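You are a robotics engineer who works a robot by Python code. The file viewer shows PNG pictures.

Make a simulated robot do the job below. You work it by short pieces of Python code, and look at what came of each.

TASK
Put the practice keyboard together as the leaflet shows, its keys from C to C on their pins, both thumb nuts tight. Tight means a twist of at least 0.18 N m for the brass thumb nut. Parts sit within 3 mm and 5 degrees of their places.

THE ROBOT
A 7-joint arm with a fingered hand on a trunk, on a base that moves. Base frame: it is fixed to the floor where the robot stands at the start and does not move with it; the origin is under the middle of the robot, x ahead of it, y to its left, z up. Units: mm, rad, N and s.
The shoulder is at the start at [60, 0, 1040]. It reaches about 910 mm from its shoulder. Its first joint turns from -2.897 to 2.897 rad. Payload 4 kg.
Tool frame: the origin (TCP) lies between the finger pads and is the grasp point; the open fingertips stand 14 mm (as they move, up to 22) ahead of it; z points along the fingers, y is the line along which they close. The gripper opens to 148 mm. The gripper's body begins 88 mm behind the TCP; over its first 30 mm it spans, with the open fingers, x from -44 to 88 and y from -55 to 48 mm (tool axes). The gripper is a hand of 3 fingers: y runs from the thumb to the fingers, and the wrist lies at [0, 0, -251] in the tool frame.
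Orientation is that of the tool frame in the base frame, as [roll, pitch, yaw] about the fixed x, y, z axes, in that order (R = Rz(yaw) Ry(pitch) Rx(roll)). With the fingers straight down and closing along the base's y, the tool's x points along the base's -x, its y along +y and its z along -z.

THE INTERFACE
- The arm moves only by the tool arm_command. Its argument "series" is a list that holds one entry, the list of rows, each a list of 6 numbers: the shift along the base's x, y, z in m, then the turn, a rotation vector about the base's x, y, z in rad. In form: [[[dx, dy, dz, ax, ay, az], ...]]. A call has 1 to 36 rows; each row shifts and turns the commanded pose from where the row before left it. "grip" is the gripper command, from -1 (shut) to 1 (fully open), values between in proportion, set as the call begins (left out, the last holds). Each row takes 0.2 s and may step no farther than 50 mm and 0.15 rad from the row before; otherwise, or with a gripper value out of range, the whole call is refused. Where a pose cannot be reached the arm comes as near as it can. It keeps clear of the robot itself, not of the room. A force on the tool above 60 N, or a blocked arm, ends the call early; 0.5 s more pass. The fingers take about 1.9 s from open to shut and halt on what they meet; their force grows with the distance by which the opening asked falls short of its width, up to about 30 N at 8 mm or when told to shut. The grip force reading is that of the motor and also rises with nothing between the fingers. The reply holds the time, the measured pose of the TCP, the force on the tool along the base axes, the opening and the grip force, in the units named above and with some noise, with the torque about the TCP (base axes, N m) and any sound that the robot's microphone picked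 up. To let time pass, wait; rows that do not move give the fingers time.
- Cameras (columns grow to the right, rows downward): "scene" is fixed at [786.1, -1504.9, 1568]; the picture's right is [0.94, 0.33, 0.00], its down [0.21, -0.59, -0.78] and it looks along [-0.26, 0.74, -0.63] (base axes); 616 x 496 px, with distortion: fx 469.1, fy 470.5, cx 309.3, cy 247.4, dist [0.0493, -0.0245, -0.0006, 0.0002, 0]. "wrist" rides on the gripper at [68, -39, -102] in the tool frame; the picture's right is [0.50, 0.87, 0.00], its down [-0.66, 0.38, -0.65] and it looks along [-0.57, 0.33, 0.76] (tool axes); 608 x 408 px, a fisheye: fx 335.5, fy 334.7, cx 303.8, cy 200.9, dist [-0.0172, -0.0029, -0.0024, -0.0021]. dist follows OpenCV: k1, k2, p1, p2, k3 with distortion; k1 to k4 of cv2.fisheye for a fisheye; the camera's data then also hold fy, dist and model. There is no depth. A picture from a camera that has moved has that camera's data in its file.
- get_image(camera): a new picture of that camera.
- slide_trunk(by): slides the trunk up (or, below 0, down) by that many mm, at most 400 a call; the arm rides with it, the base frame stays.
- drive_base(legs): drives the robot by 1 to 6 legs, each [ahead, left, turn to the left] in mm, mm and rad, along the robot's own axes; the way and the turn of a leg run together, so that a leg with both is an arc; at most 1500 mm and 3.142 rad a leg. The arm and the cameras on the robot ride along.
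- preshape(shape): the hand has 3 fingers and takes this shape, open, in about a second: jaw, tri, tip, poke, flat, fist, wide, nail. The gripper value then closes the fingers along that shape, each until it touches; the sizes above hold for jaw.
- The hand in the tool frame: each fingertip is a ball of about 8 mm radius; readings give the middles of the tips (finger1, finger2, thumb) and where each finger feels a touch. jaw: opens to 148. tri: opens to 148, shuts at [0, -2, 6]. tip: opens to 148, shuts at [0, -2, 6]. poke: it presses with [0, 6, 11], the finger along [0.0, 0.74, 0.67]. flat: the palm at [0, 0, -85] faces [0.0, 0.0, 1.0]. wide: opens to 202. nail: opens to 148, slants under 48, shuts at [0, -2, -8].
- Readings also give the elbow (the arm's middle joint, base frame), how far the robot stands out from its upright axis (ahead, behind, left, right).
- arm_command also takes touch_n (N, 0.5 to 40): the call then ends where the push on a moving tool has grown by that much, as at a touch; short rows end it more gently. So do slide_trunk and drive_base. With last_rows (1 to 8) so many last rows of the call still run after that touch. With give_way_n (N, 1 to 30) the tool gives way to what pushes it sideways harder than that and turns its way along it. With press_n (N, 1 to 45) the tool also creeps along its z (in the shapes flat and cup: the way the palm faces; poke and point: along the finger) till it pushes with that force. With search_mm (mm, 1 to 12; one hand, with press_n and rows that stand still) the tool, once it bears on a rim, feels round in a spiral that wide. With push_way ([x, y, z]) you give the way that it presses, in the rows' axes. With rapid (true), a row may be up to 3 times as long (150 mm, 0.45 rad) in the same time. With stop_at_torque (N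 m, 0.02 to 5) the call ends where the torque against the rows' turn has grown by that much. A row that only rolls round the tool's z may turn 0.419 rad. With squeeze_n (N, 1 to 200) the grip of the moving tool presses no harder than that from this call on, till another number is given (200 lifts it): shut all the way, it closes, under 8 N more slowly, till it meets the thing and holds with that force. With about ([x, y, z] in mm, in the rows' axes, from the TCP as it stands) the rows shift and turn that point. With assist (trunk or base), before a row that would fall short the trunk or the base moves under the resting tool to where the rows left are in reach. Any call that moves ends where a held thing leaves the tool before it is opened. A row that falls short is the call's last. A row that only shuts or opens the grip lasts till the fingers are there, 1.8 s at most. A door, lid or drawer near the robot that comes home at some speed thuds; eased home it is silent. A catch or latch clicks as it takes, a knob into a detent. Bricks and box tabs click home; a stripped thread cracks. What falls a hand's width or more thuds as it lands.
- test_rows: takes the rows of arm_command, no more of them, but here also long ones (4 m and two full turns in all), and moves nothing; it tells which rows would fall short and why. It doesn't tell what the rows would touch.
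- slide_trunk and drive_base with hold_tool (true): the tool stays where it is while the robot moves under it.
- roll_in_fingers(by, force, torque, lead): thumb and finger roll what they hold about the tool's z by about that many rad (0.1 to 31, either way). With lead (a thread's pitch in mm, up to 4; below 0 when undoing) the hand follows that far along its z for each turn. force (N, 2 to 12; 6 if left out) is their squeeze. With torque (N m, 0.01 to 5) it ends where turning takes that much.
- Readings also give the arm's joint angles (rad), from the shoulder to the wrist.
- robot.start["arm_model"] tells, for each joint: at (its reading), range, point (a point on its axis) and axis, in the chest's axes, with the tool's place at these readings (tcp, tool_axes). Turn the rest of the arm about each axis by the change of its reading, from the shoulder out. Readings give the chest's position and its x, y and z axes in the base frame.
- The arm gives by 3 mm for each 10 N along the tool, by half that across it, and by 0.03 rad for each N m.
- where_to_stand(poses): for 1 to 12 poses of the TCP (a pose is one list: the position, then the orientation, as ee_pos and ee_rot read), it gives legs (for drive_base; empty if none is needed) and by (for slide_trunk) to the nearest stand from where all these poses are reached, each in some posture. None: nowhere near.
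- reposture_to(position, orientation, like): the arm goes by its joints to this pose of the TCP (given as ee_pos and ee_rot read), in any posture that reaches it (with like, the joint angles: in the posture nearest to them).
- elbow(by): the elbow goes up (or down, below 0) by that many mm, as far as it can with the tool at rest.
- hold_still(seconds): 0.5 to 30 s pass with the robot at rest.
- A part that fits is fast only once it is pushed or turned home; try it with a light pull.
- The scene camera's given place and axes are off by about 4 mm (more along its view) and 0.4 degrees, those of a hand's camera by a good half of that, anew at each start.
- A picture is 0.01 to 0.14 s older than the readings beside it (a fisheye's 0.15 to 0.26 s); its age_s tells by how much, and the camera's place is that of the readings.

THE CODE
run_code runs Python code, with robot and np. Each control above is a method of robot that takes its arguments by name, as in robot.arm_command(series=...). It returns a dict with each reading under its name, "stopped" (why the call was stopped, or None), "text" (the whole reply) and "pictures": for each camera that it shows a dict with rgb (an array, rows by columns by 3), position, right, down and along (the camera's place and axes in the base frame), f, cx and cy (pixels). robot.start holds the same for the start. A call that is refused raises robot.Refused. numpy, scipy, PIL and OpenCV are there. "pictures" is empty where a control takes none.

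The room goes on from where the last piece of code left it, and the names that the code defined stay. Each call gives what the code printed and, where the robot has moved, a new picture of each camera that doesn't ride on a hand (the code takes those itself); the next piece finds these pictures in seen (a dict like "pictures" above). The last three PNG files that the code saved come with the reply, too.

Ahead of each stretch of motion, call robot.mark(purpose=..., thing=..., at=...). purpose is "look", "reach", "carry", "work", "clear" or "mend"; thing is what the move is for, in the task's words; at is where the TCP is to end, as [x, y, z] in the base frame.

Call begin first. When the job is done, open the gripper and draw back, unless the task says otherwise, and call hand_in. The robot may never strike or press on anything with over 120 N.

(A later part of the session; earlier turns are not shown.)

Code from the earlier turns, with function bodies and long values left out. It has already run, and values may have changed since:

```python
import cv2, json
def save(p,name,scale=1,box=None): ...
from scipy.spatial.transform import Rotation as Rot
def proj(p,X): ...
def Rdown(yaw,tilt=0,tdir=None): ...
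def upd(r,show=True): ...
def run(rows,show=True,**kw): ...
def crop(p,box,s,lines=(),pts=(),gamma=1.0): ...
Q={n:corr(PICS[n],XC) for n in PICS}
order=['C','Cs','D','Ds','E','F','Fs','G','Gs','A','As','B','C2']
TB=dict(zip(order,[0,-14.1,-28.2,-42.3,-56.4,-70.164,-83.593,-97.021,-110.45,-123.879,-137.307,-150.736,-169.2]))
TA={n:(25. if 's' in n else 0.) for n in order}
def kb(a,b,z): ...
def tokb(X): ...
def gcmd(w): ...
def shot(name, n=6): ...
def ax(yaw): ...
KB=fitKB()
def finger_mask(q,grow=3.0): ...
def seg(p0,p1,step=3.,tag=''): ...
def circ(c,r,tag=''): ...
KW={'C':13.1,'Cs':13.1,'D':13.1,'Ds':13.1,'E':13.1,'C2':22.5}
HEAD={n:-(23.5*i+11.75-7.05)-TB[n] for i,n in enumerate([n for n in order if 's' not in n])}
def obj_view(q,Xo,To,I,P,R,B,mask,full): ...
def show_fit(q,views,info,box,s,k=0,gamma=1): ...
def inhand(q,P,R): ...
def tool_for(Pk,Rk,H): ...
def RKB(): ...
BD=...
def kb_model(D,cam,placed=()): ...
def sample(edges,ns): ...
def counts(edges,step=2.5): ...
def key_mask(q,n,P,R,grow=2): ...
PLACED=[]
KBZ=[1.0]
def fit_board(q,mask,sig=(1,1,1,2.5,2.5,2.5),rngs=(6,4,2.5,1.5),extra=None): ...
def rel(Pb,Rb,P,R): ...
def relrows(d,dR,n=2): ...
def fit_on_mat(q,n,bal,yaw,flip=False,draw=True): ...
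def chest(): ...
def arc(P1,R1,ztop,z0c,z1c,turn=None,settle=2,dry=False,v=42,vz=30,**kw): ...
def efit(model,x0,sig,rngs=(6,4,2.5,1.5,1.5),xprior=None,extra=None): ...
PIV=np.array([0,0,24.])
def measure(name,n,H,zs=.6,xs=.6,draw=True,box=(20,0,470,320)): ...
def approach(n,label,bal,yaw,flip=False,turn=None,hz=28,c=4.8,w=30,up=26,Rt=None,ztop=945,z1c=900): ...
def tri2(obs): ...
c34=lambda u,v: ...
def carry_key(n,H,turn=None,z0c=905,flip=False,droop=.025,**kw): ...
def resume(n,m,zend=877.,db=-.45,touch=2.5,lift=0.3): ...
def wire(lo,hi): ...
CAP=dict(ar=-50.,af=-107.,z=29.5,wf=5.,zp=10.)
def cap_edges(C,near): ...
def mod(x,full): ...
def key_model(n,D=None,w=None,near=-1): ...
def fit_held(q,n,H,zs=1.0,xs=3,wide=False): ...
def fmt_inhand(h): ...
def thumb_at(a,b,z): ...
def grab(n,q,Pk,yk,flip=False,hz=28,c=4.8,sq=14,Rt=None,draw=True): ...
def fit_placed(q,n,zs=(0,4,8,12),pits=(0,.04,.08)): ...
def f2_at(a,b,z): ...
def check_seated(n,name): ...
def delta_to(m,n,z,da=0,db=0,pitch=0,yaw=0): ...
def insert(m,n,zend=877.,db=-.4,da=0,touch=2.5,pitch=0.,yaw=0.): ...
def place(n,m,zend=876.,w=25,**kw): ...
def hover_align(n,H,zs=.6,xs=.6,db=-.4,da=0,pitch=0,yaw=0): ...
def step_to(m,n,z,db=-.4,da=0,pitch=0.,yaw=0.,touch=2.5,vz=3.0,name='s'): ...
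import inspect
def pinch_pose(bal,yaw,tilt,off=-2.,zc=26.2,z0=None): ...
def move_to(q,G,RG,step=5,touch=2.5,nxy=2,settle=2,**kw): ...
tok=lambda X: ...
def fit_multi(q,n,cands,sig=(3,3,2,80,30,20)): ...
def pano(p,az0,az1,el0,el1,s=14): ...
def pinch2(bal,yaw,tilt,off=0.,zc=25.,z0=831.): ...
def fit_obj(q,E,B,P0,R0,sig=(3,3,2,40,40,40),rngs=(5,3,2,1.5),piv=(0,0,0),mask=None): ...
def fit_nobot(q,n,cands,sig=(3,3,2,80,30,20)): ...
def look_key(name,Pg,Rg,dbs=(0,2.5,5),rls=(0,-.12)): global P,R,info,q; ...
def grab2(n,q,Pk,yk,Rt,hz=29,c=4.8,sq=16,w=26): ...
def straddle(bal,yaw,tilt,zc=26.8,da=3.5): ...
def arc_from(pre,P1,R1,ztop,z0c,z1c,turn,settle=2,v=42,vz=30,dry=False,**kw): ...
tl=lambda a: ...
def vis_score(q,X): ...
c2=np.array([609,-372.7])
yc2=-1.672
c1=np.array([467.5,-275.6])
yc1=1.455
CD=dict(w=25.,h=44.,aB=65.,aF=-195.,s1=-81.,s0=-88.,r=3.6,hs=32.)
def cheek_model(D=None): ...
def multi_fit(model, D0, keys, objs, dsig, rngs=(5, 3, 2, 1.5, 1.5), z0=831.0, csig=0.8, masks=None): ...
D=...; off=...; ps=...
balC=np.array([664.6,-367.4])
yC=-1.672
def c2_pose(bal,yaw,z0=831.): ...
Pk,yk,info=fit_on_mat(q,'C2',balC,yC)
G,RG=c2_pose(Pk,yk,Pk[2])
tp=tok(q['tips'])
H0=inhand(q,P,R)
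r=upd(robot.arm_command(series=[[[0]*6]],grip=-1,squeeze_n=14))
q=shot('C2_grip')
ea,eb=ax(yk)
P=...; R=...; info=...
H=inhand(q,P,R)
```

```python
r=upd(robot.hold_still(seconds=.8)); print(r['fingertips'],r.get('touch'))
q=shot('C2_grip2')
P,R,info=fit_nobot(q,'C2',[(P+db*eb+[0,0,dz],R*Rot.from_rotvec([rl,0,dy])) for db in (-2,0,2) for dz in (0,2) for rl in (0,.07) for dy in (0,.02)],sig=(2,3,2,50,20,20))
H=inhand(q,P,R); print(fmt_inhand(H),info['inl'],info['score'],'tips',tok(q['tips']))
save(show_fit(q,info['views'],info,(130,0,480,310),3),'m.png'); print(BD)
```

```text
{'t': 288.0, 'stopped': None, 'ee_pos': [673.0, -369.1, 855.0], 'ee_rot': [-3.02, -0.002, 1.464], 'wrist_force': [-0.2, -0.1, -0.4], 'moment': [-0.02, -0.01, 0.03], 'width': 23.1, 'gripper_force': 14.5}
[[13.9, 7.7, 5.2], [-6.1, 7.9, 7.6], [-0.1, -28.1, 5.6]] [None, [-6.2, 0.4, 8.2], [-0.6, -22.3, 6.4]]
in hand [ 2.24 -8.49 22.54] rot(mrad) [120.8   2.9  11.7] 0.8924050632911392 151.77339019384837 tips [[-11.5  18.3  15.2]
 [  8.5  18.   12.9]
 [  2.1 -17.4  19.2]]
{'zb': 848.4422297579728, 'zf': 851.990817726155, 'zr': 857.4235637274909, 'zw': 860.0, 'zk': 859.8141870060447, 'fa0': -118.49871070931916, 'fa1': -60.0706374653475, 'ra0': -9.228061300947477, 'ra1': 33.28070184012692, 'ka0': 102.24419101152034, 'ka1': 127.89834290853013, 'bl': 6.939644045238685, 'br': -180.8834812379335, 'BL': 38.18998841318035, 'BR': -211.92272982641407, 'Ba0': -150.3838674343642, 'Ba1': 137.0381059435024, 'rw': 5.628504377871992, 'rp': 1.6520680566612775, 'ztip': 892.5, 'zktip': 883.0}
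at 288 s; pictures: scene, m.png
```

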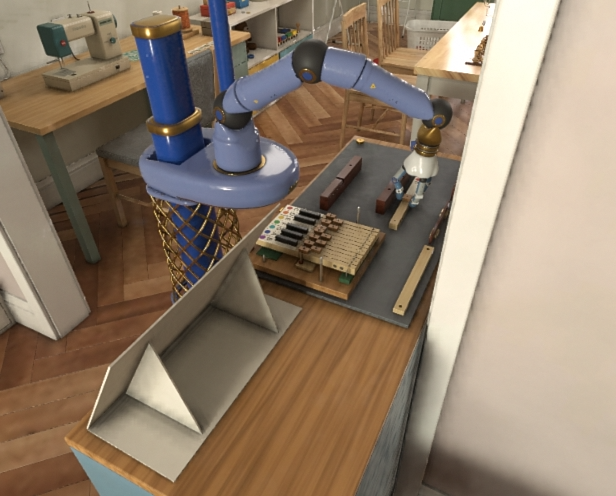

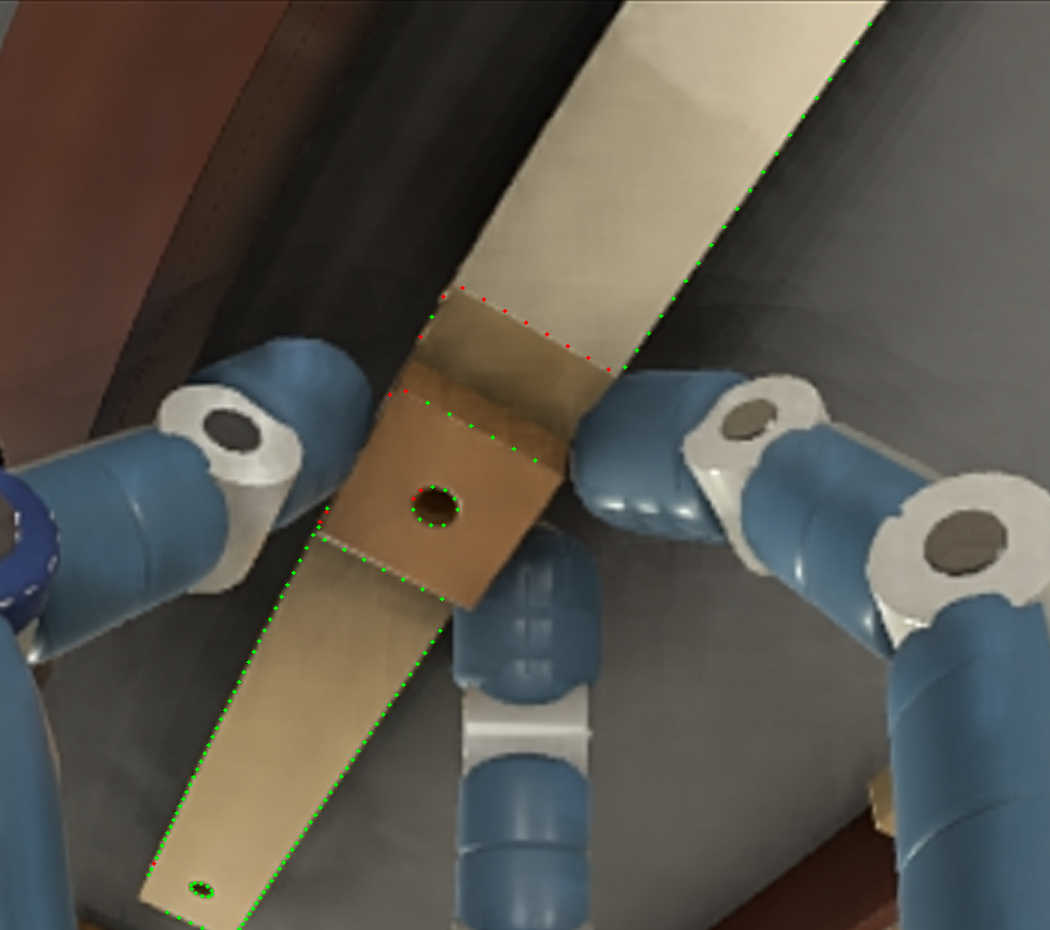

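```python
n='C2'; Rh=H[1]*Rot.from_rotvec([0.01,.02,0]); g=H[0]+H[1].apply(PIV); Hh=(g-Rh.apply(PIV),Rh)
Pt,Rt=tool_for(kb(TA[n],TB[n]-.5,902+KBZ[0]),RKB()*Rot.from_rotvec([0,.04,0]),Hh)
robot.mark(purpose='carry',thing='the high C key',at=(Pt-[0,0,18]).tolist())
arc(Pt,Rt,962,925,950,1.55)
m=measure('C2_hov','C2',Hh,1.5,1.5)
```

```text
{'t': 292.6, 'stopped': None, 'ee_pos': [483.8, -724.3, 921.7], 'ee_rot': [-3.008, -0.017, 3.011], 'wrist_force': [-0.3, 0.2, -0.8], 'moment': [0.0, 0.01, 0.01], 'width': 23.6, 'gripper_force': 13.8}
rows 22 err [-1.32 -0.56 -2.43] [-2.9 -0.1 -0.4] j [1.272, 0.682, 0.925, 1.651, -0.745, 1.114, -1.669] tips [[7.9, 6.8, 3.0], [-3.3, 5.9, 4.1], [0.5, -26.8, 6.4]] [None, None, [-0.2, -22.0, 4.5]]
in hand [ 3.36 -8.75 22.39] rot(mrad) [94.1 54.3 60.3] key inl 0.87/169 holes [-0.03 -0.02  0.07  0.06] board inl 0.84/55 [ 0.56  0.05  0.16 -0.46 -1.03  0.18]
 bal hole [ -2.56  -1.82 899.56] back hole [ -3.     3.17 890.81] rot [-38.41  75.32  44.91]
at 293 s; pictures: scene, m.png
```

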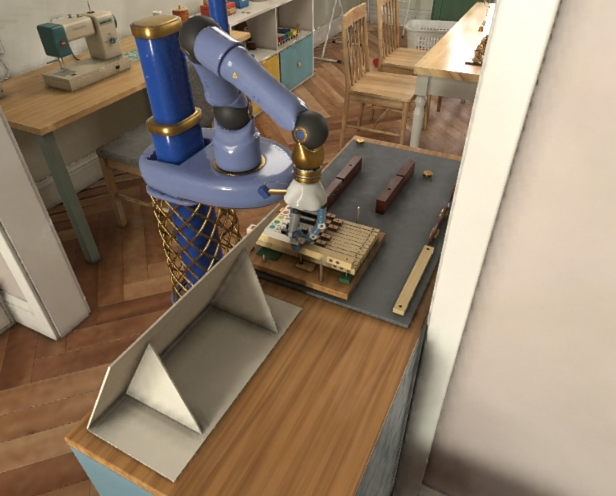

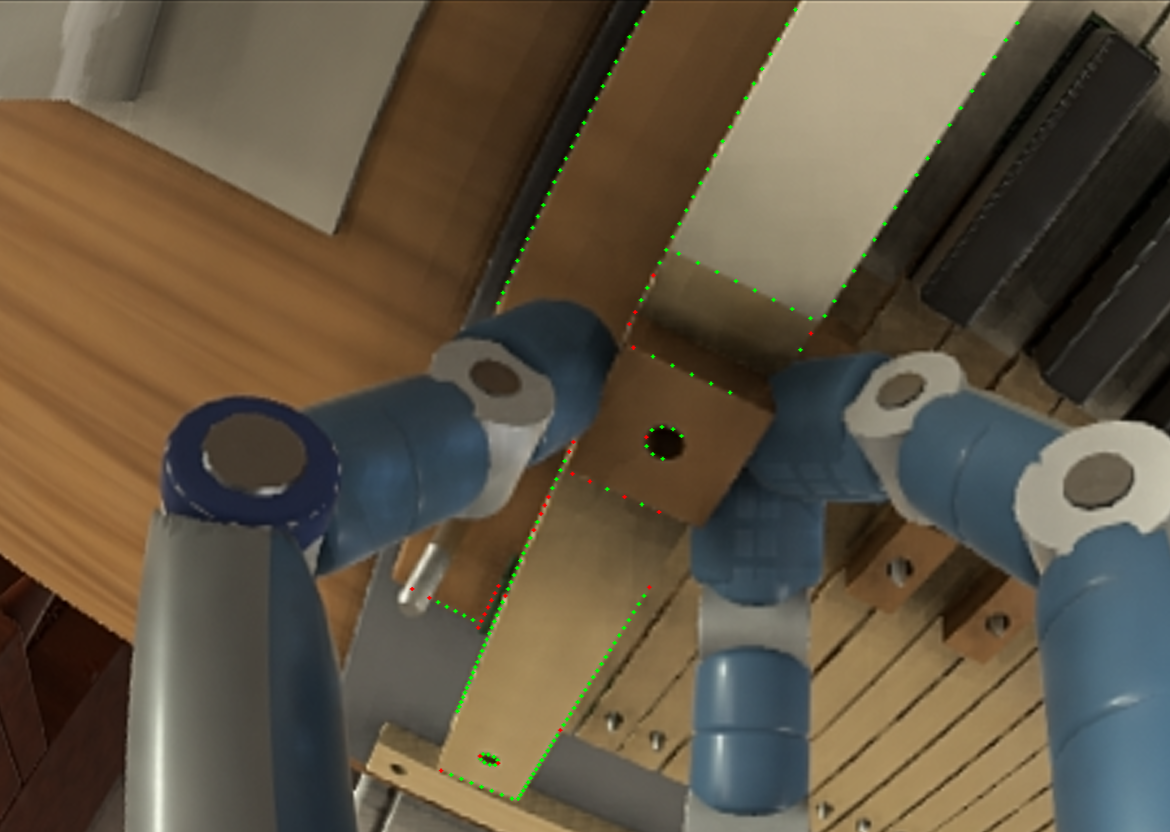

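```python
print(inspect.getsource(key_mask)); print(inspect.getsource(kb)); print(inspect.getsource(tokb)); print(order, KW, HEAD, TB)
# board-registered copies of earlier pictures
REG={}
def register(name,n=None,placed=None,mask=None):
    global PLACED
    q=Q[name]; keep=list(PLACED)
    if placed is not None: PLACED=placed
    try:
        if mask is None: mask=finger_mask(q) if 'tips' in q else None
        if n is not None:
            R=RKB(); mask=mask|key_mask(q,n,kb(TA[n],TB[n],q['P'][2]-27),R)
        Pb,Rb,ib=fit_board(q,mask)
    finally: PLACED=keep
    return Pb,Rb,ib,mask
def inboard(q,Pb,Rb):
    p=dict(q); Ri=Rb.inv()
    for k in ('right','down','along'): p[k]=Ri.apply(q[k])
    p['position']=Ri.apply(q['position']-Pb)+[0,0,860]
    if 'P' in q: p['P']=Ri.apply(q['P']-Pb)+[0,0,860]; p['R']=Ri*q['R']
    return p
for name,n in [('k1',None),('k2',None),('C_hov2','C'),('Cs_hov2','Cs'),('D_hov2','D'),('E_hov2','E'),('E_nudge0',None),('E_nudge1',None),('F_s',None),('Fs_hov2','Fs'),('G_hov2','G'),('G_s2','G'),('Gs_hov2','Gs'),('Gs_s2','Gs'),('A_hov2','A'),('As_hov2','As'),('As_s2','As'),('B_hov3','B'),('B_s2','B')]:
    if name not in Q: continue
    pl=order[:order.index(n)] if n else ([] if name[0]=='k' else order[:5])
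    Pb,Rb,ib,mask=register(name,n,pl); REG[name]=inboard(Q[name],Pb,Rb); REG[name]['mask']=mask; print(name,'%.2f/%d'%(ib['inl'],ib['n']),np.round(ib['x'],1),np.round(REG[name]['position']))
def vview(p,c,z0,z1,hw=12,s=8):
    d=np.array(c[:2])-p['position'][:2]; d/=np.linalg.norm(d); nn=np.array([d[1],-d[0]])
    U,Z=np.meshgrid(np.arange(-hw,hw,1/s),np.arange(z1,z0,-1/s)); X=np.c_[c[0]+U.ravel()*nn[0],c[1]+U.ravel()*nn[1],Z.ravel()]
    uv=proj(p,X).astype(np.float32).reshape(*U.shape,2); im=cv2.remap(p['rgb'],uv[...,0],uv[...,1],cv2.INTER_CUBIC); im=(255*(im/255.)**.75).astype(np.uint8)
    for z in np.arange(np.ceil(z0/10)*10,z1,10): v=int((z1-z)*s); im[v,::8]=(0,255,255); cv2.putText(im,str(int(z)),(1,v-2),0,.35,(255,255,0),1)
    im[::8,int(hw*s)]=(0,255,255); return im
save(np.vstack([np.hstack([vview(REG[n],(65.5,-196),840,925) for n in ('k2','D_hov2','E_hov2','Fs_hov2','G_hov2','G_s2','Gs_s2')]),np.hstack([vview(REG[n],(65.5,22.5),840,925) for n in ('k1','k2','C_hov2','Cs_hov2','G_hov2','E_nudge0','E_nudge1')])]),'a.png')
```

```text
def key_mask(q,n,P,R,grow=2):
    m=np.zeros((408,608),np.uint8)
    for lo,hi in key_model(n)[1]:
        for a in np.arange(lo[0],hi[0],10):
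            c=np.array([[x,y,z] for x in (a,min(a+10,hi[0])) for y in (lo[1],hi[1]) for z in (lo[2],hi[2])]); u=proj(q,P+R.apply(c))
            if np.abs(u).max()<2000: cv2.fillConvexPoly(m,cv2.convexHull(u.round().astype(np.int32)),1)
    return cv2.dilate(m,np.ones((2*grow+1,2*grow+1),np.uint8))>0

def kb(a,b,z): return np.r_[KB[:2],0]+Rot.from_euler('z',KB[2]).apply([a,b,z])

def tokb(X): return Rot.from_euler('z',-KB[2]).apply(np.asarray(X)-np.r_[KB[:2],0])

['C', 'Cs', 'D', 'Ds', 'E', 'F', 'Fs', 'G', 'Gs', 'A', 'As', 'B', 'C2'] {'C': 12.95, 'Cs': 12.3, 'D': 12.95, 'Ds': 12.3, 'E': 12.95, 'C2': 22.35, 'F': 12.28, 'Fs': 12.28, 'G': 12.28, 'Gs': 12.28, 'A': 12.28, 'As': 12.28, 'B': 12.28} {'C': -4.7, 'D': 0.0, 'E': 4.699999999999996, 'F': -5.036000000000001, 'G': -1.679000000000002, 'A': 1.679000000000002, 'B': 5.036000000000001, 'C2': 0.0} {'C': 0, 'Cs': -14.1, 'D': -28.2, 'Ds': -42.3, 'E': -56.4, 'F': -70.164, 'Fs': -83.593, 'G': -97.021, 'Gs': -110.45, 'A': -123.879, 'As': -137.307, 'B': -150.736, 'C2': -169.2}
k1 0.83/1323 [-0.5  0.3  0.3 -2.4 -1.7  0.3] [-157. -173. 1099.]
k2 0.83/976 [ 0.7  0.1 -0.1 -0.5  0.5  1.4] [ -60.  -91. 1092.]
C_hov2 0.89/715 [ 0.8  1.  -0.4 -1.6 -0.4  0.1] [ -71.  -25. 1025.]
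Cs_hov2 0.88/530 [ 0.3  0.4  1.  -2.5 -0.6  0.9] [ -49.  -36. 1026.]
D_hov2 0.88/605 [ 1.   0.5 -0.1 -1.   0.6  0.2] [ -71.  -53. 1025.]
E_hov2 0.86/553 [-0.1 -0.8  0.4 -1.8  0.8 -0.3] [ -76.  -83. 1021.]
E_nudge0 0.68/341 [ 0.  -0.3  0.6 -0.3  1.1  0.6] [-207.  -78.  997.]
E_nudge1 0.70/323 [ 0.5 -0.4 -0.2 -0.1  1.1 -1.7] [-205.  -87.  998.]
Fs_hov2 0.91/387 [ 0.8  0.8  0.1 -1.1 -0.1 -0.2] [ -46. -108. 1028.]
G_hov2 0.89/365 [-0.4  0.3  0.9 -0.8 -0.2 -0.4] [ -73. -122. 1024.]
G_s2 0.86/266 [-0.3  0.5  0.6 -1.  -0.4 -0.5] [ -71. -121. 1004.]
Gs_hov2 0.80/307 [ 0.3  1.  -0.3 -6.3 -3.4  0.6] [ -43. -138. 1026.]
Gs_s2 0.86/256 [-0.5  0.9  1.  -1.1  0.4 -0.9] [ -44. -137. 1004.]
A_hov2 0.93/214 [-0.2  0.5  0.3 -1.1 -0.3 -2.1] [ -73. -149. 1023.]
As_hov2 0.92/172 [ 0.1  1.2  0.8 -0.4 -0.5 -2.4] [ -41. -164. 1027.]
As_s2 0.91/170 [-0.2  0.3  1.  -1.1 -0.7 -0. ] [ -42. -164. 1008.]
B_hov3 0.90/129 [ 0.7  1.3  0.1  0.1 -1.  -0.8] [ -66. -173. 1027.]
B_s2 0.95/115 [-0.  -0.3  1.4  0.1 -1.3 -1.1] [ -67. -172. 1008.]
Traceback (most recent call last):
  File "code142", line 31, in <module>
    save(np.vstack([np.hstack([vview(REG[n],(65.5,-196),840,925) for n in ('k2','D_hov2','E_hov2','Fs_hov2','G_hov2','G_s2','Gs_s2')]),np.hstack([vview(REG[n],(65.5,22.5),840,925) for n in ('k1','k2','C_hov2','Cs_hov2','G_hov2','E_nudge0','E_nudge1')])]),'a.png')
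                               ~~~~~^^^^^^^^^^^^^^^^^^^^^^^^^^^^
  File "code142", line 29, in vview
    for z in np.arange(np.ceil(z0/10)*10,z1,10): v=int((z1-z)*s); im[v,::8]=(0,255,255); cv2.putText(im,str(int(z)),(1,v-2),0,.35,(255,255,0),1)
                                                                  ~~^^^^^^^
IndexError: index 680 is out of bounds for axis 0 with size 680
at 293 s; pictures: none, as the robot has not moved
```

```python
def vview(p,c,z0,z1,hw=12,s=8):
    d=np.array(c[:2])-p['position'][:2]; d/=np.linalg.norm(d); nn=np.array([d[1],-d[0]])
    U,Z=np.meshgrid(np.arange(-hw,hw,1/s),np.arange(z1,z0,-1/s)); X=np.c_[c[0]+U.ravel()*nn[0],c[1]+U.ravel()*nn[1],Z.ravel()]
    uv=proj(p,X).astype(np.float32).reshape(*U.shape,2); im=cv2.remap(p['rgb'],uv[...,0],uv[...,1],cv2.INTER_CUBIC); im=(255*(im/255.)**.75).astype(np.uint8)
    for z in np.arange(np.floor(z0/10)*10+10,z1,10): v=int((z1-z)*s); im[v,::8]=(0,255,255); cv2.putText(im,str(int(z)),(1,v-2),0,.35,(255,255,0),1)
    im[::8,int(hw*s)]=(0,255,255); return im
save(np.vstack([np.hstack([vview(REG[n],(65.5,-196),840,925) for n in ('k2','D_hov2','E_hov2','Fs_hov2','G_hov2','G_s2','Gs_s2')]),np.hstack([vview(REG[n],(65.5,22.5),840,925) for n in ('k1','k2','C_hov2','Cs_hov2','G_hov2','E_nudge0','E_nudge1')])]),'a.png')
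save(np.vstack([np.hstack([crop(Q[n],(0,0,608,408),1.25,gamma=.8) for n in a]) for a in (['E_nudge0','E_nudge1'],['k1','B_rel'])]),'b.png')
```

```text
at 293 s; pictures: a.png, b.png
```

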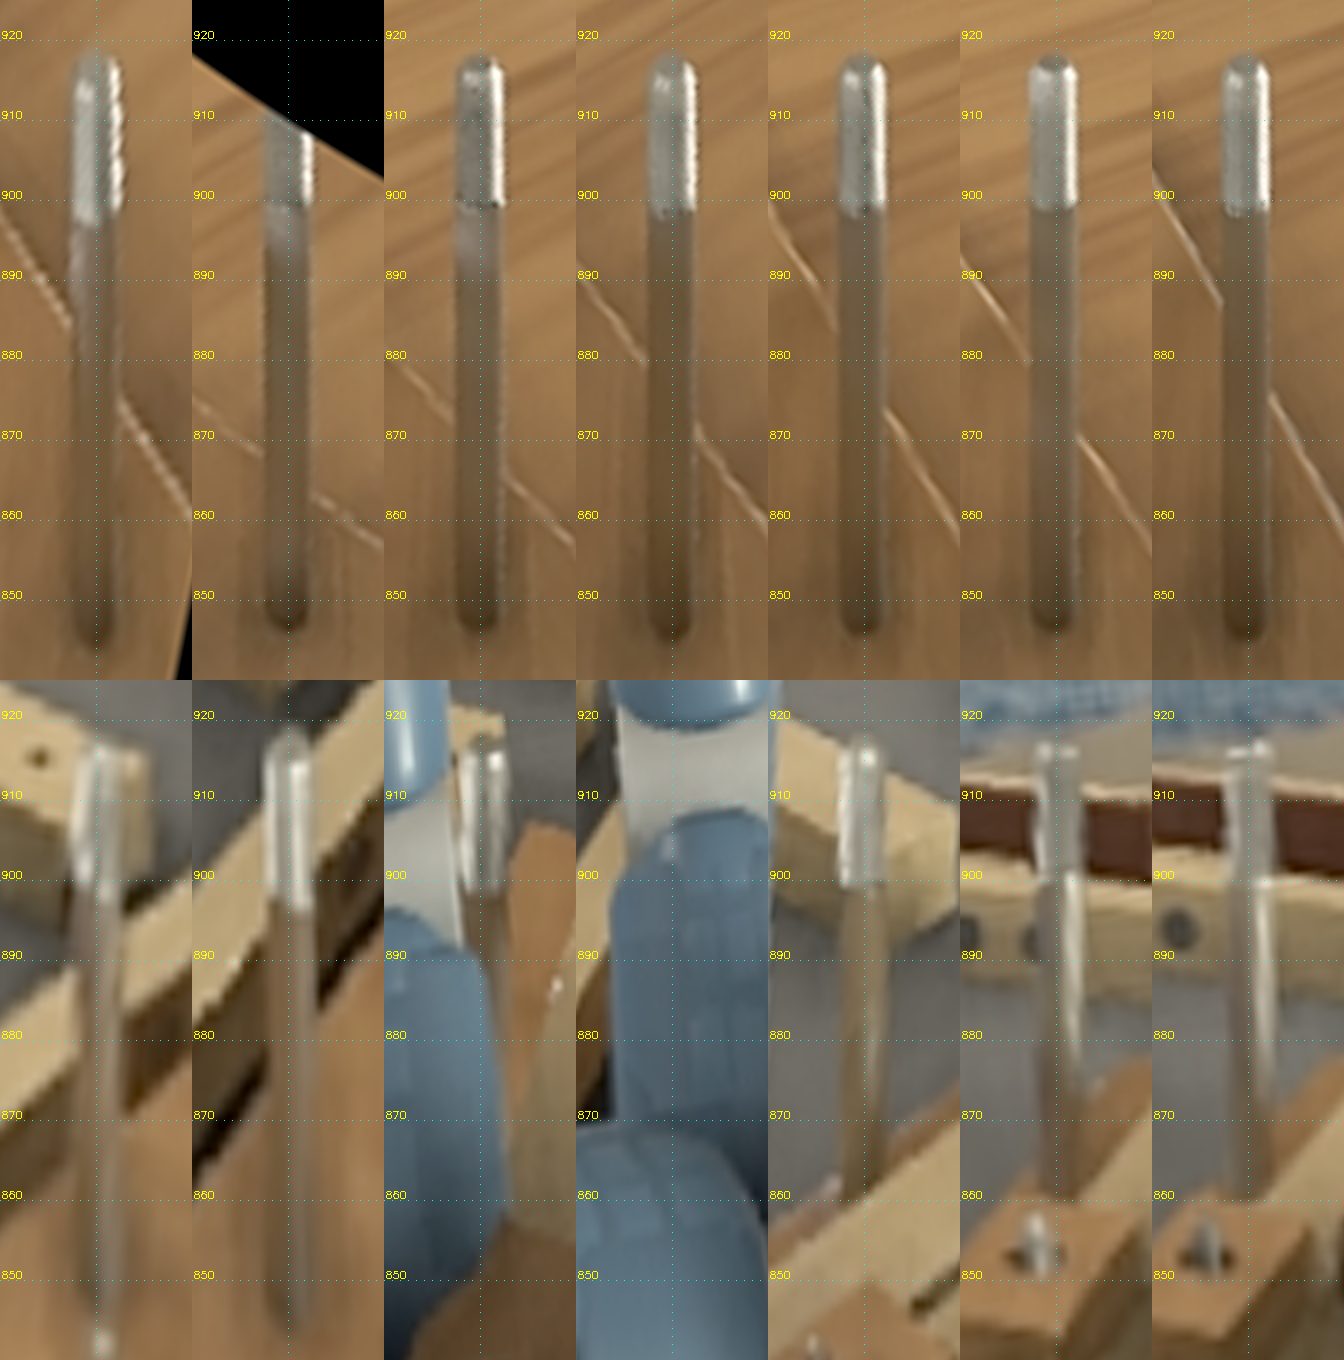

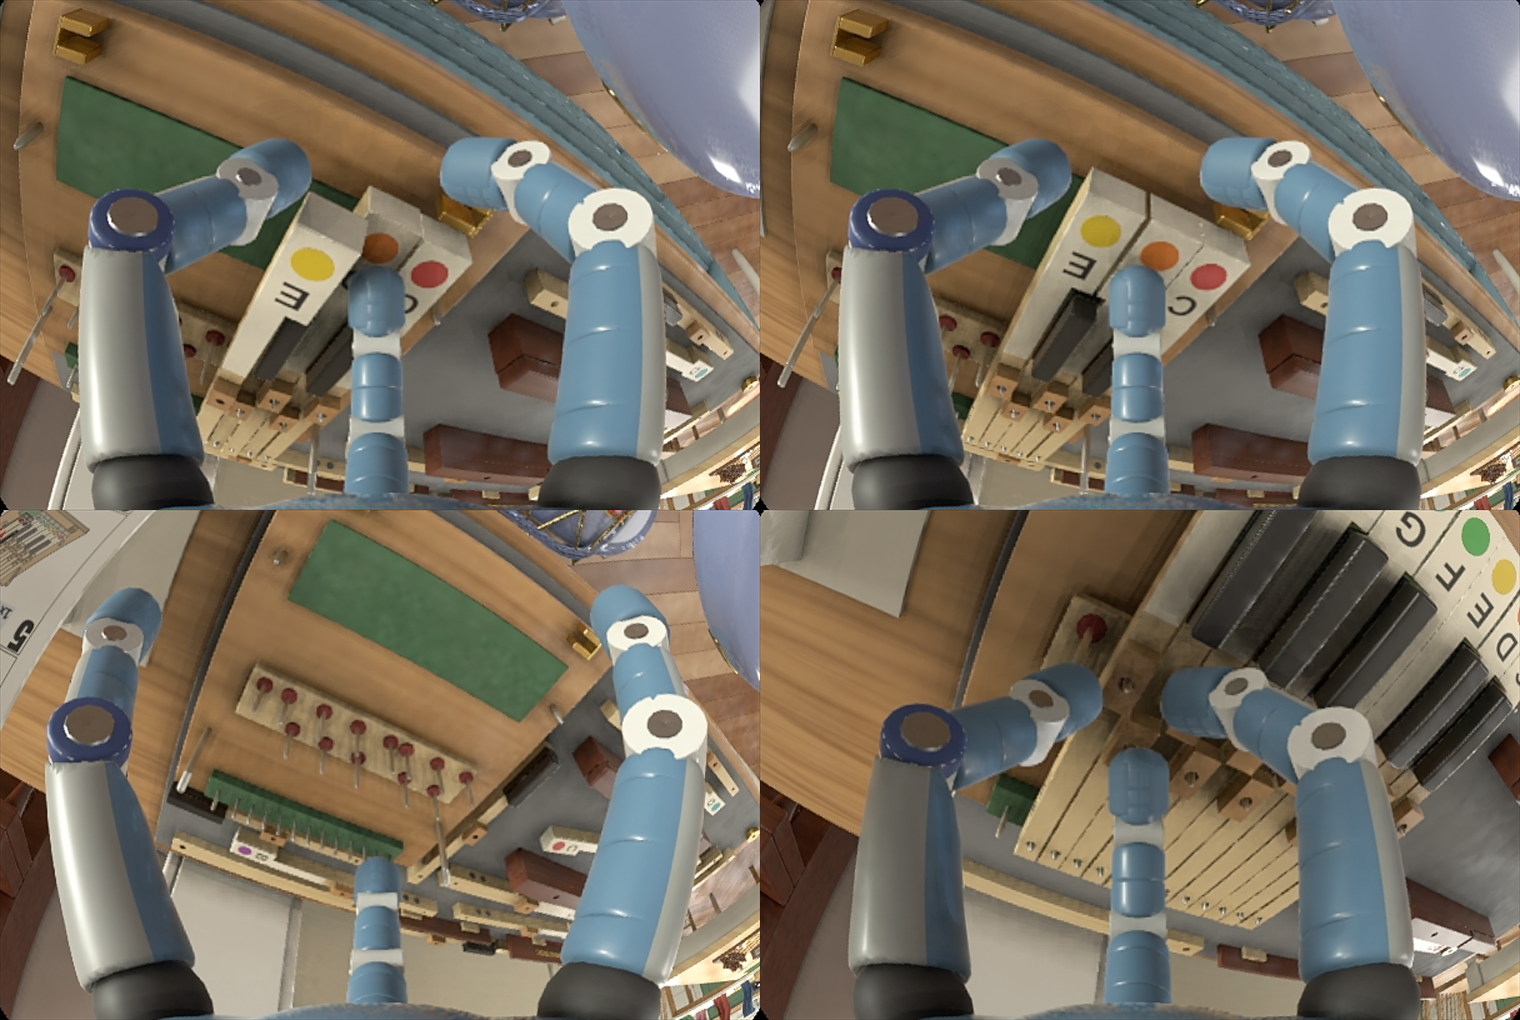

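```python
print(CAP)
def post_edges(a,b,r,z0,z1,cam,tag,top=True,base=True,gap=1.5):
    d=np.array([a,b])-cam[:2]; th=np.arctan2(d[1],d[0]); E=[]; pt=lambda t,z:(a+r*np.cos(th+t),b+r*np.sin(th+t),z)
    for s in (-1,1): E.append(seg(pt(s*np.pi/2,z0+gap),pt(s*np.pi/2,z1-gap),tag=tag))
    for t in (-.7,0,.7):
        if top: E.append(seg(pt(t-.2,z1),pt(t+.2,z1),tag=tag+'top'))
        if base: E.append(seg(pt(np.pi+t-.2,z0),pt(np.pi+t+.2,z0),tag=tag+'base'))
    return E
FD=dict(sa=65.5,sbl=22.5,sbr=-196.,sr=3.,sz=916.,da=-85.,dr=2.5,dz=868.)
KOFF={n:np.zeros(3) for n in order}
def full_model(cam,placed,FD,KOFF,cheeks=(),near=None):
    E,B=kb_model(BD,cam,order if len(placed)==13 else placed); B=B[:2]
    for sd,b in (('l',FD['sbl']),('r',FD['sbr'])):
        E+=post_edges(FD['sa'],b,FD['sr'],BD['zb'],FD['sz'],cam,'stud'+sd)+post_edges(FD['da'],b,FD['dr'],BD['zb'],FD['dz'],cam,'dowel'+sd,top=False)
    for n in placed:
        o=KOFF[n]; R=Rot.from_euler('z',o[2]/1000); P=np.array([TA[n]+o[0],TB[n]+o[1],860.]); nr=1 if cam[1]>TB[n] else -1
        Ek,Bk=key_model(n,near=nr)
        for e in Ek:
            if e[3] in ('tail','mid','bot','plate','h1','h2','head'): continue
            E.append(('s',P+R.apply(e[1]),P+R.apply(e[2]),'k'+e[3]) if e[0]=='s' else ('c',P+R.apply(e[1]),e[2],'k'+e[3]))
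        for lo,hi in Bk:
            c=P+R.apply((np.array(lo)+hi)/2); hf=(np.array(hi)-lo)/2; B.append((tuple(c-hf),tuple(c+hf)))
    return E,B
def calib(names,pls,keys,fkeys,fsig,rngs=(4,2.5,1.5,1.5)):
    cams={n:REG[n]['position'] for n in names}; ns={n:counts(full_model(cams[n],pl,FD,KOFF)[0],3) for n,pl in zip(names,pls)}
    nk=3*len(keys); nf=len(fkeys); cache={}
    def un(x):
        K=dict(KOFF); K.update({k:x[3*i:3*i+3] for i,k in enumerate(keys)}); F=dict(FD); F.update({k:FD[k]+x[nk+i] for i,k in enumerate(fkeys)}); return K,F
    def mod(x,full):
        key=x[:nk+nf].tobytes()
        if key not in cache:
            if len(cache)>3: cache.pop(list(cache)[-1])
            K,F=un(x); cache[key]=[(lambda E,B:(sample(E,ns[n]),B))(*full_model(cams[n],pl,F,K)) for n,pl in zip(names,pls)]
        out=[]
        for i,n in enumerate(names):
            (Xo,To,I),B=cache[key][i]; y=x[nk+nf+6*i:nk+nf+6*i+6]; Rv=Rot.from_rotvec(y[3:]/1000)
            out.append(obj_view(REG[n],Xo,To,I,cams[n]-Rv.apply(cams[n])+y[:3],Rv,B,REG[n]['mask'],full))
        return out
    x0=np.r_[np.concatenate([KOFF[k] for k in keys]) if keys else [],np.zeros(nf+6*len(names))]
    x,info=efit(mod,x0,[.7,.7,6]*len(keys)+list(fsig)+[.5,.5,.5,1.5,1.5,1.5]*len(names),rngs,xprior=np.zeros(len(x0))); info['views']=mod(x,True); K,F=un(x)
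    return K,F,x[nk+nf:].reshape(-1,6),info
import time; t0=time.time()
names=['k1','k2','E_nudge1','C_hov2','G_s2','Gs_s2']; pls=[[],[],[],[],[],[]]
import copy
for n in ('E_nudge1','G_s2','Gs_s2'):
    if 'mask0' not in REG[n]: REG[n]['mask0']=REG[n]['mask']
pls=[[],[],order[:5],[],order[:7],order[:8]]
K,F,ys,info=calib(names,pls,[],['sa','sbl','sbr','sr','sz','da','dr'],[1,1,1,.3,1,2,.5]); print(F,info['sd'][:7],np.round(ys,1),info['inl'],time.time()-t0)
save(np.vstack([np.hstack([show_fit(REG[names[k]],info['views'],info,(0,0,608,408),1.25,k=k,gamma=.8) for k in a]) for a in ((0,1),(2,3),(4,5))]),'a.png')
```

```text
{'ar': np.float64(-50.26025700463734), 'af': np.float64(-107.00497330820971), 'z': 29.5, 'wf': 5.1, 'zp': 10.0}
{'sa': np.float64(65.61629900882568), 'sbl': np.float64(22.283948554002016), 'sbr': np.float64(-195.72703377261388), 'sr': np.float64(2.9353657701716496), 'sz': np.float64(915.6733896964084), 'da': np.float64(-85.15052359681049), 'dr': np.float64(2.5939429169928747), 'dz': 868.0} [0.11 0.12 0.07 0.04 0.22 0.15 0.11] [[-0.   0.1  0.  -0.5 -0.2  0.1]
 [ 0.1 -0.   0.  -0.   0.2  0.1]
 [ 0.  -0.3 -0.3 -0.3 -0.6  1.1]
 [ 0.   0.1 -0.  -0.6 -0.1 -0.3]
 [-0.2  0.1 -0.1 -1.9 -0.7  1.6]
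 [-0.1  0.1  0.1 -0.8 -0.   1. ]] 0.7865741685370332 33.52052640914917
at 293 s; pictures: a.png
```

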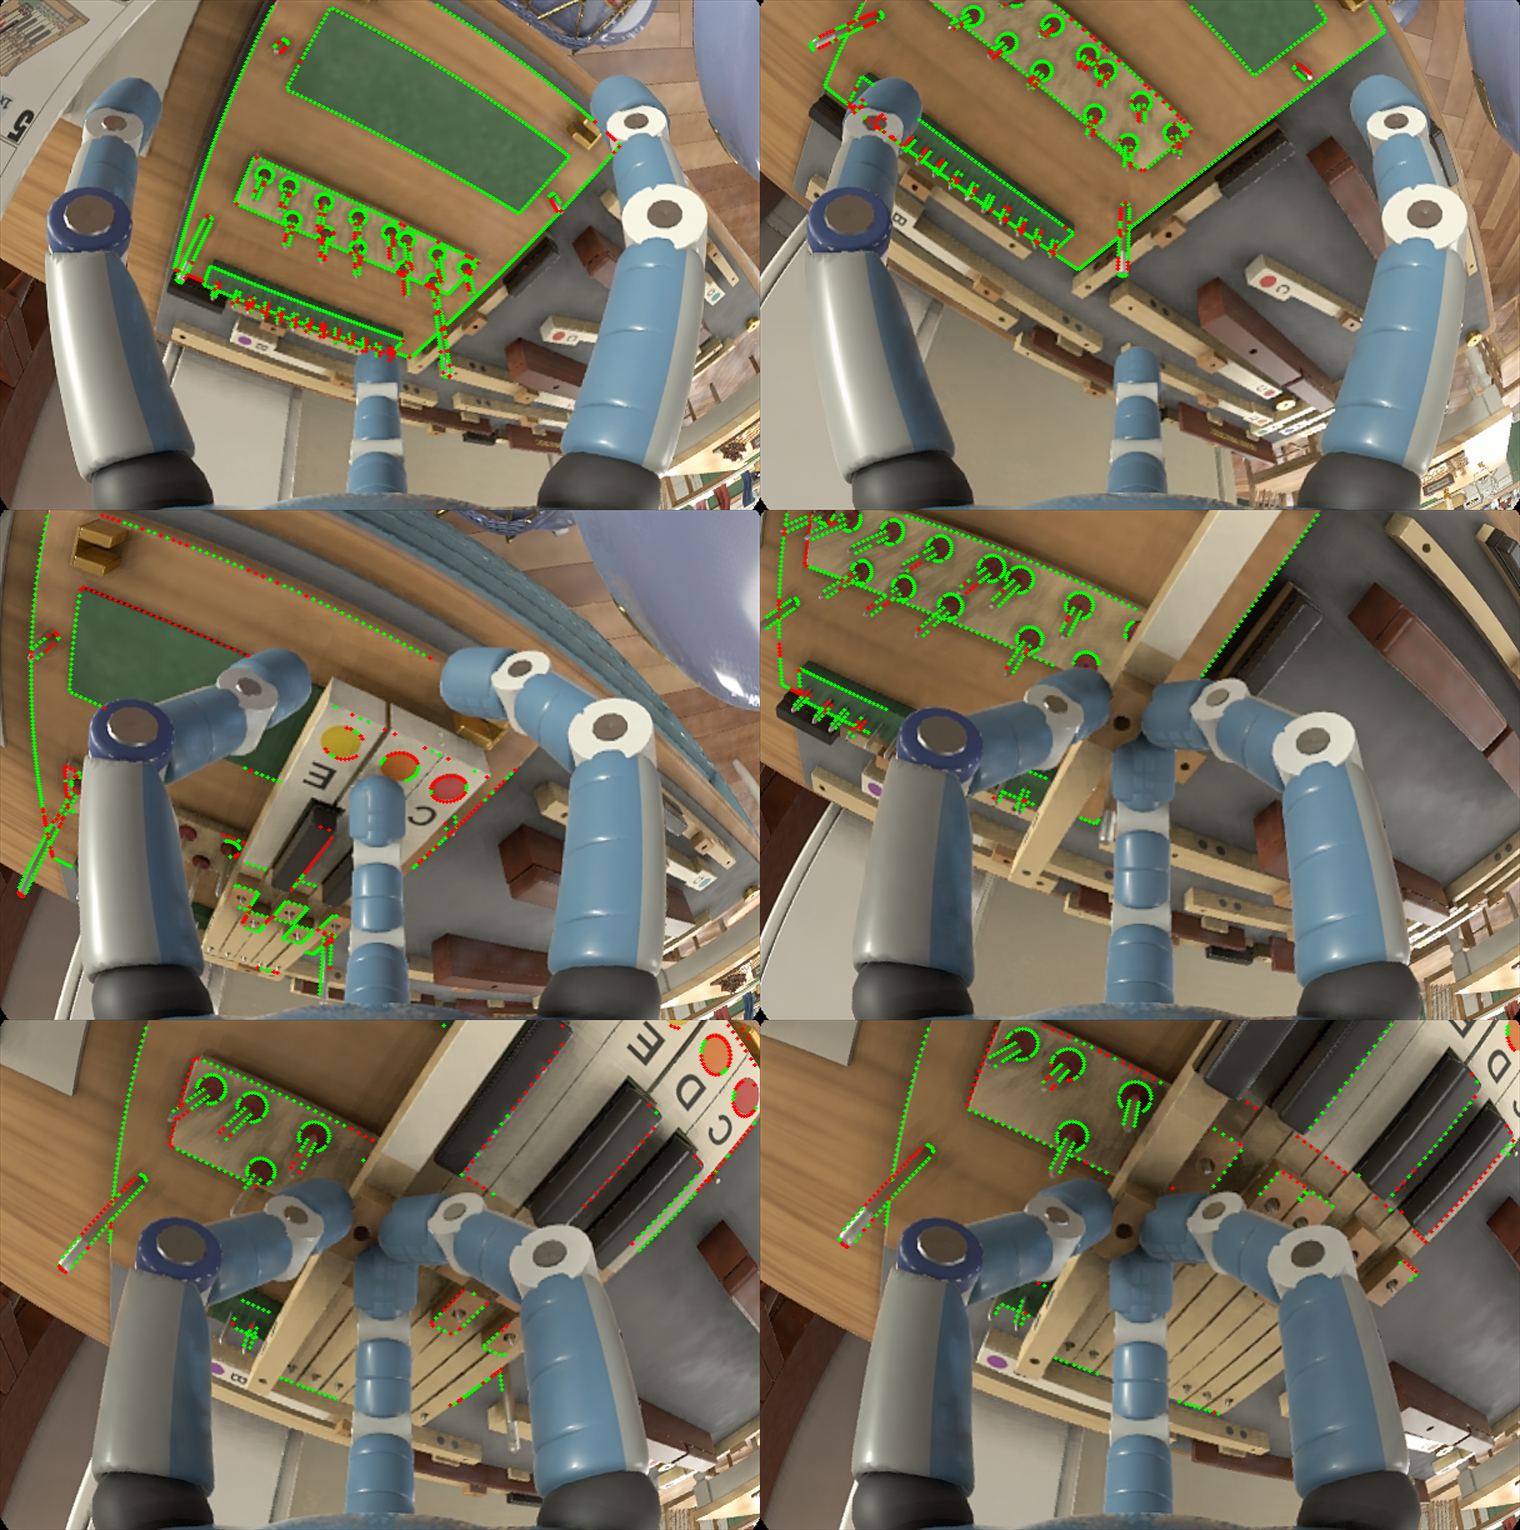

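```python
FD.update({k:float(v) for k,v in F.items()})
Pb,Rb,ib,mask=register('B_rel',None,order[:12]); REG['B_rel']=inboard(Q['B_rel'],Pb,Rb); REG['B_rel']['mask']=mask
t0=time.time(); names=['As_s2','B_hov3','B_s2','B_rel']; pls=[order[:10],order[:11],order[:11],order[:12]]
K,F,ys,info=calib(names,pls,order[1:12],[],[],rngs=(4,2,1.5)); print({k:np.round(v,1) for k,v in K.items()},np.round(ys,1),info['inl'],time.time()-t0)
KOFF=K
def fit_full(q,mask,placed=None,sig=(1,1,1,2.5,2.5,2.5),rngs=(5,3,2,1.5),extra=None):
    cam=tokb(q['position'])-[0,0,KBZ[0]]; E,B=full_model(cam,placed or PLACED,FD,KOFF)
    if extra: E,B=extra(E,B,cam)
    Xo,To,I=sample(E,counts(E,3)); c=q['position']
    def pose(y):
        Rv=Rot.from_rotvec(y[3:]/1000); return c+Rv.apply(np.r_[KB[:2],KBZ[0]]+RKB().apply([0,0,860])-c)+y[:3],Rv*RKB()
    def mod(y,full):
        P,R=pose(y); return [obj_view(q,Xo,To,I,P-R.apply([0,0,860]),R,B,mask,full)]
    x,info=efit(mod,np.zeros(6),sig,rngs); info['views']=mod(x,True); info['x']=x; info['tg']=np.array([E[i][3] for i in I])
    P,R=pose(x); return P,R,info
fit_board0=fit_board
def measure(name,n,H,zs=.6,xs=.6,draw=True,box=(20,0,608,340)):
    q=shot(name) if name not in Q else Q[name]
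    P,R,ik=fit_held(q,n,H,zs,xs); H2=inhand(q,P,R)
    Pb,Rb,ib=fit_full(q,finger_mask(q)|key_mask(q,n,P,R))
    p,r=rel(Pb,Rb,P,R); e1_=p-[TA[n],TB[n],0]; L=90 if 's' in n else 115; e2_=p+r.apply([L,0,0])-[115,TB[n],0]
    print(fmt_inhand(H2),'key inl %.2f/%d'%(ik['inl'],ik['n']),'holes',ik['holes'],'board inl %.2f/%d'%(ib['inl'],ib['n']),ib['x'])
    print(' bal hole',e1_,'back hole',e2_,'rot',r.as_rotvec()*1000)
    if draw:
        pts=[]
        for inf in (ik,ib):
            m=inf['views'][0]; o=inf['ob'][0]; rr=inf['rr'][0]; uv=proj(q,m[1]); pts+=[(uv[o[2]&(abs(rr)<.5)],(0,255,0)),(uv[o[2]&(abs(rr)>=.5)],(255,0,0))]
        save(crop(q,box,2.5,pts=pts),'m.png')
    return dict(q=q,H=H2,P=P,R=R,Pb=Pb,Rb=Rb,p=p,r=r,ik=ik,ib=ib,e1=e1_,e2=e2_)
save(np.vstack([np.hstack([show_fit(REG[names[k]],info['views'],info,(0,0,608,408),1.25,k=k,gamma=.8) for k in a]) for a in ((0,1),(2,3))]),'a.png')
m=measure('C2_hov','C2',m['H'],1.5,1.5)
```

```text
{'C': array([0., 0., 0.]), 'Cs': array([-0. , -0.5,  3. ]), 'D': array([-0.7, -0.3,  1.5]), 'Ds': array([-0.1,  0.4,  1.2]), 'E': array([-0.4, -0.6,  5.2]), 'F': array([-0.6, -0.1,  2.2]), 'Fs': array([-0.9,  0.1,  0.4]), 'G': array([-0.3, -0.1,  1. ]), 'Gs': array([-0.7,  0. , -8.5]), 'A': array([-0.8, -0.5,  1.1]), 'As': array([-0.5,  0. , -2.7]), 'B': array([-0.1, -0.3,  0.2]), 'C2': array([0., 0., 0.])} [[-0.  -0.   0.1  0.2 -0.2 -0.1]
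 [-0.1 -0.   0.1 -0.4  0.4  1.2]
 [-0.1  0.   0.1 -0.4 -0.2  0.5]
 [-0.1  0.1  0.1 -0.4  0.1 -0. ]] 0.8938356164383562 68.0231683254242
in hand [ 3.36 -8.76 22.39] rot(mrad) [93.5 54.4 60.4] key inl 0.86/169 holes [-0.01 -0.01  0.06  0.05] board inl 0.84/334 [ 0.39  0.26  0.67 -0.99 -1.47  0.53]
 bal hole [ -2.42  -1.98 899.03] back hole [ -2.87   2.98 890.23] rot [-38.5   75.84  44.7 ]
at 293 s; pictures: a.png, m.png
```

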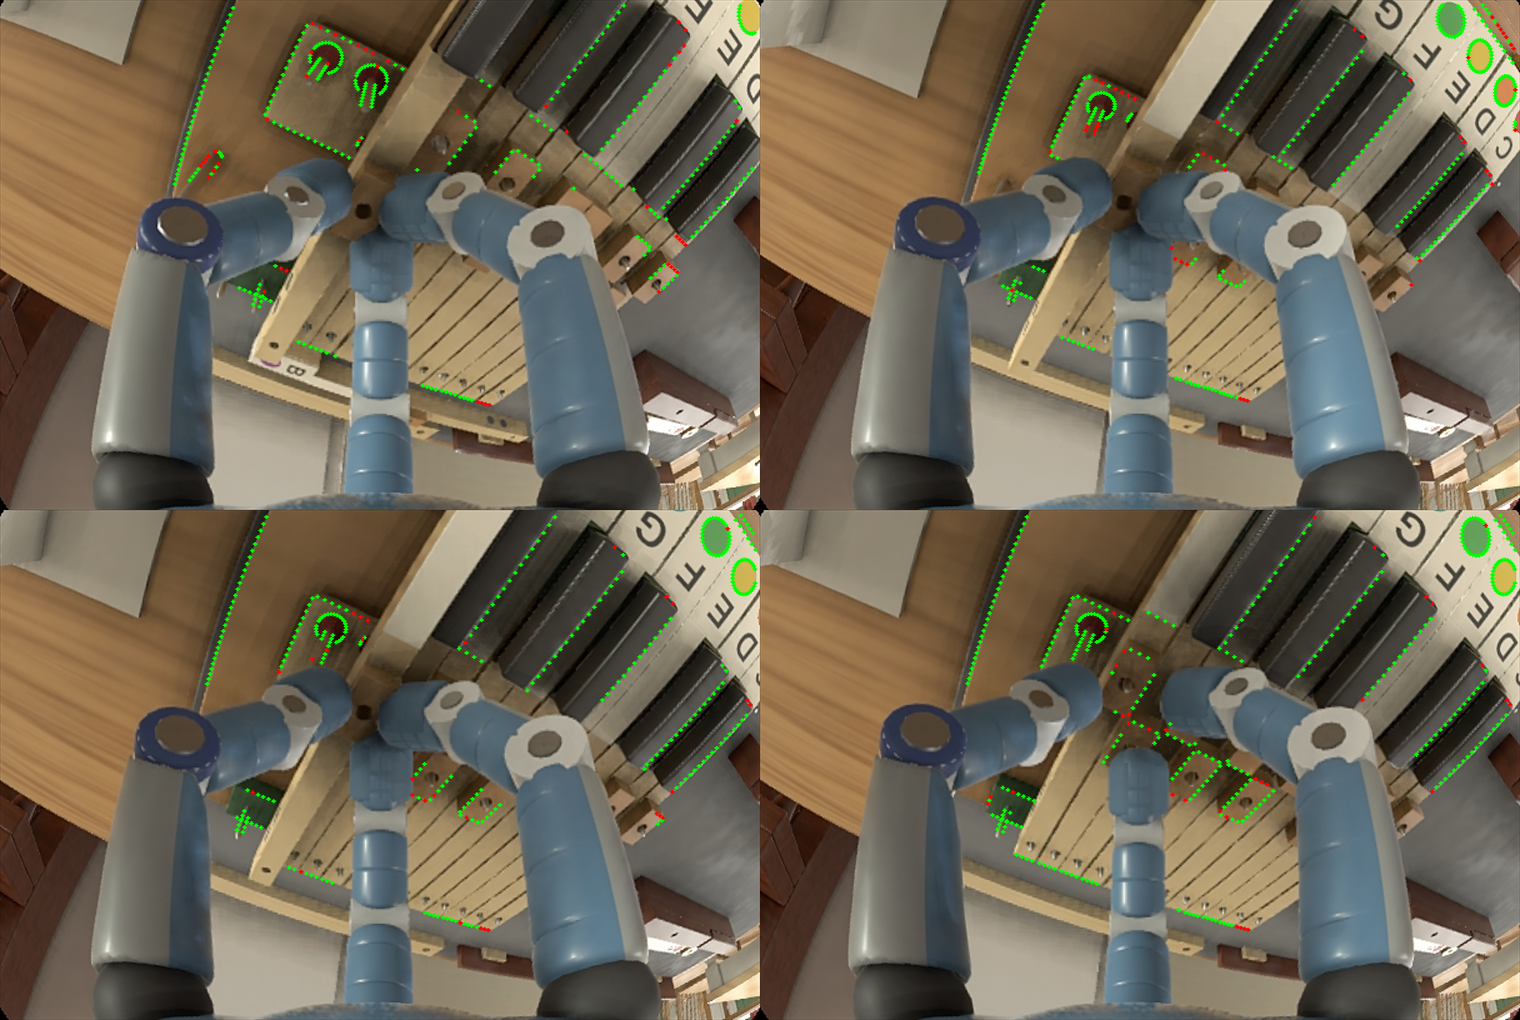

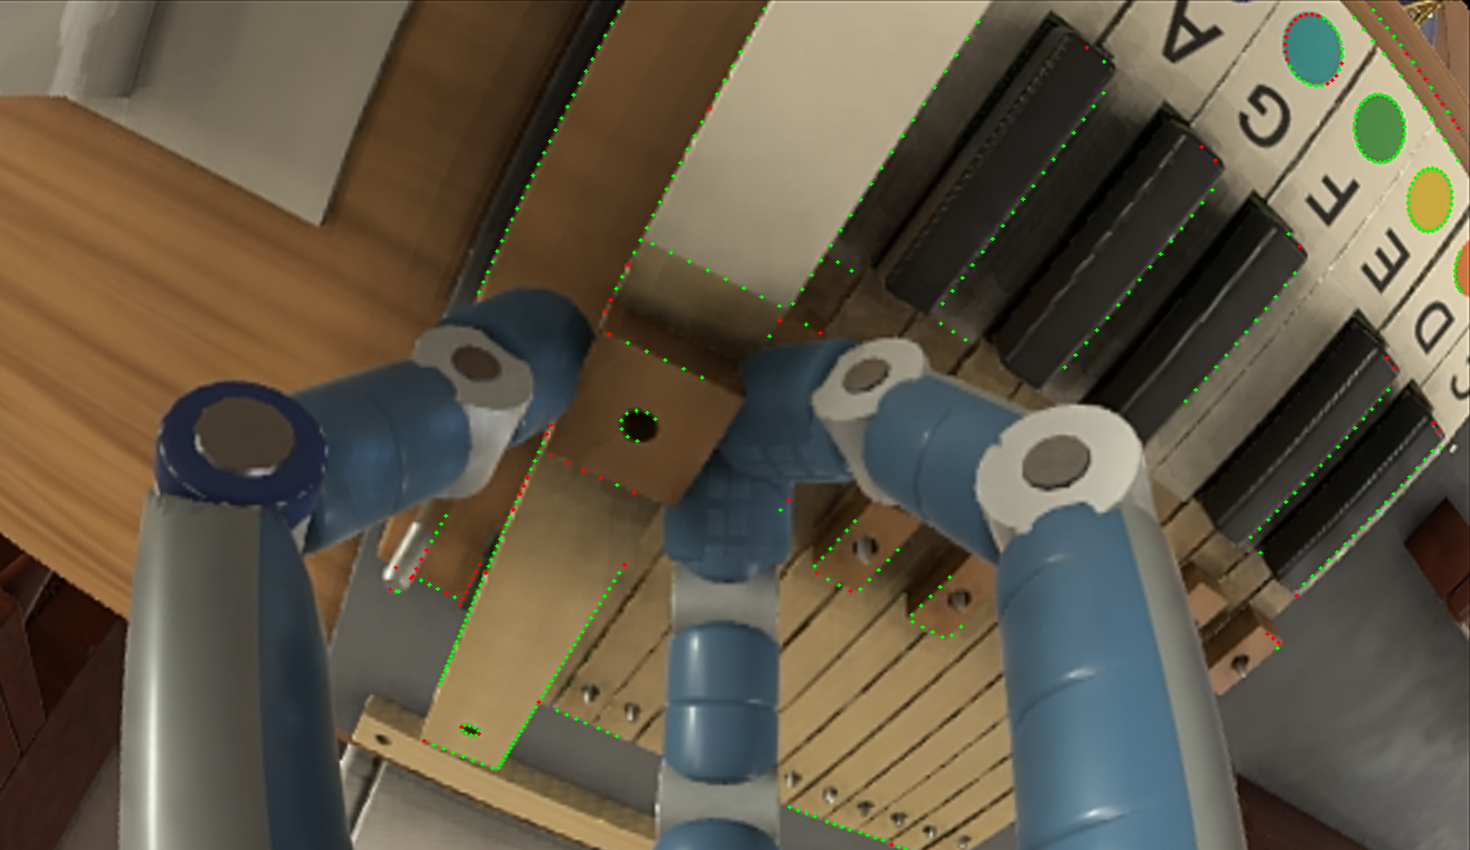

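```python
d,dR=delta_to(m,'C2',895.3,-.3,-.6,.05,0); run(relrows(d,dR,2)+[[0]*6]*2,show=False)
m=measure('C2_hov2','C2',m['H'],.6,.6)
```

```text
in hand [ 3.33 -8.72 22.46] rot(mrad) [93.6 55.4 59.8] key inl 0.85/165 holes [-0.02 -0.01  0.05  0.07] board inl 0.85/296 [-0.6   0.22  0.88 -0.41  0.32  0.67]
 bal hole [  0.87  -1.34 895.89] back hole [  0.74  -1.1  890.4 ] rot [-2.16 47.76  2.13]
at 294 s; pictures: scene, m.png
```

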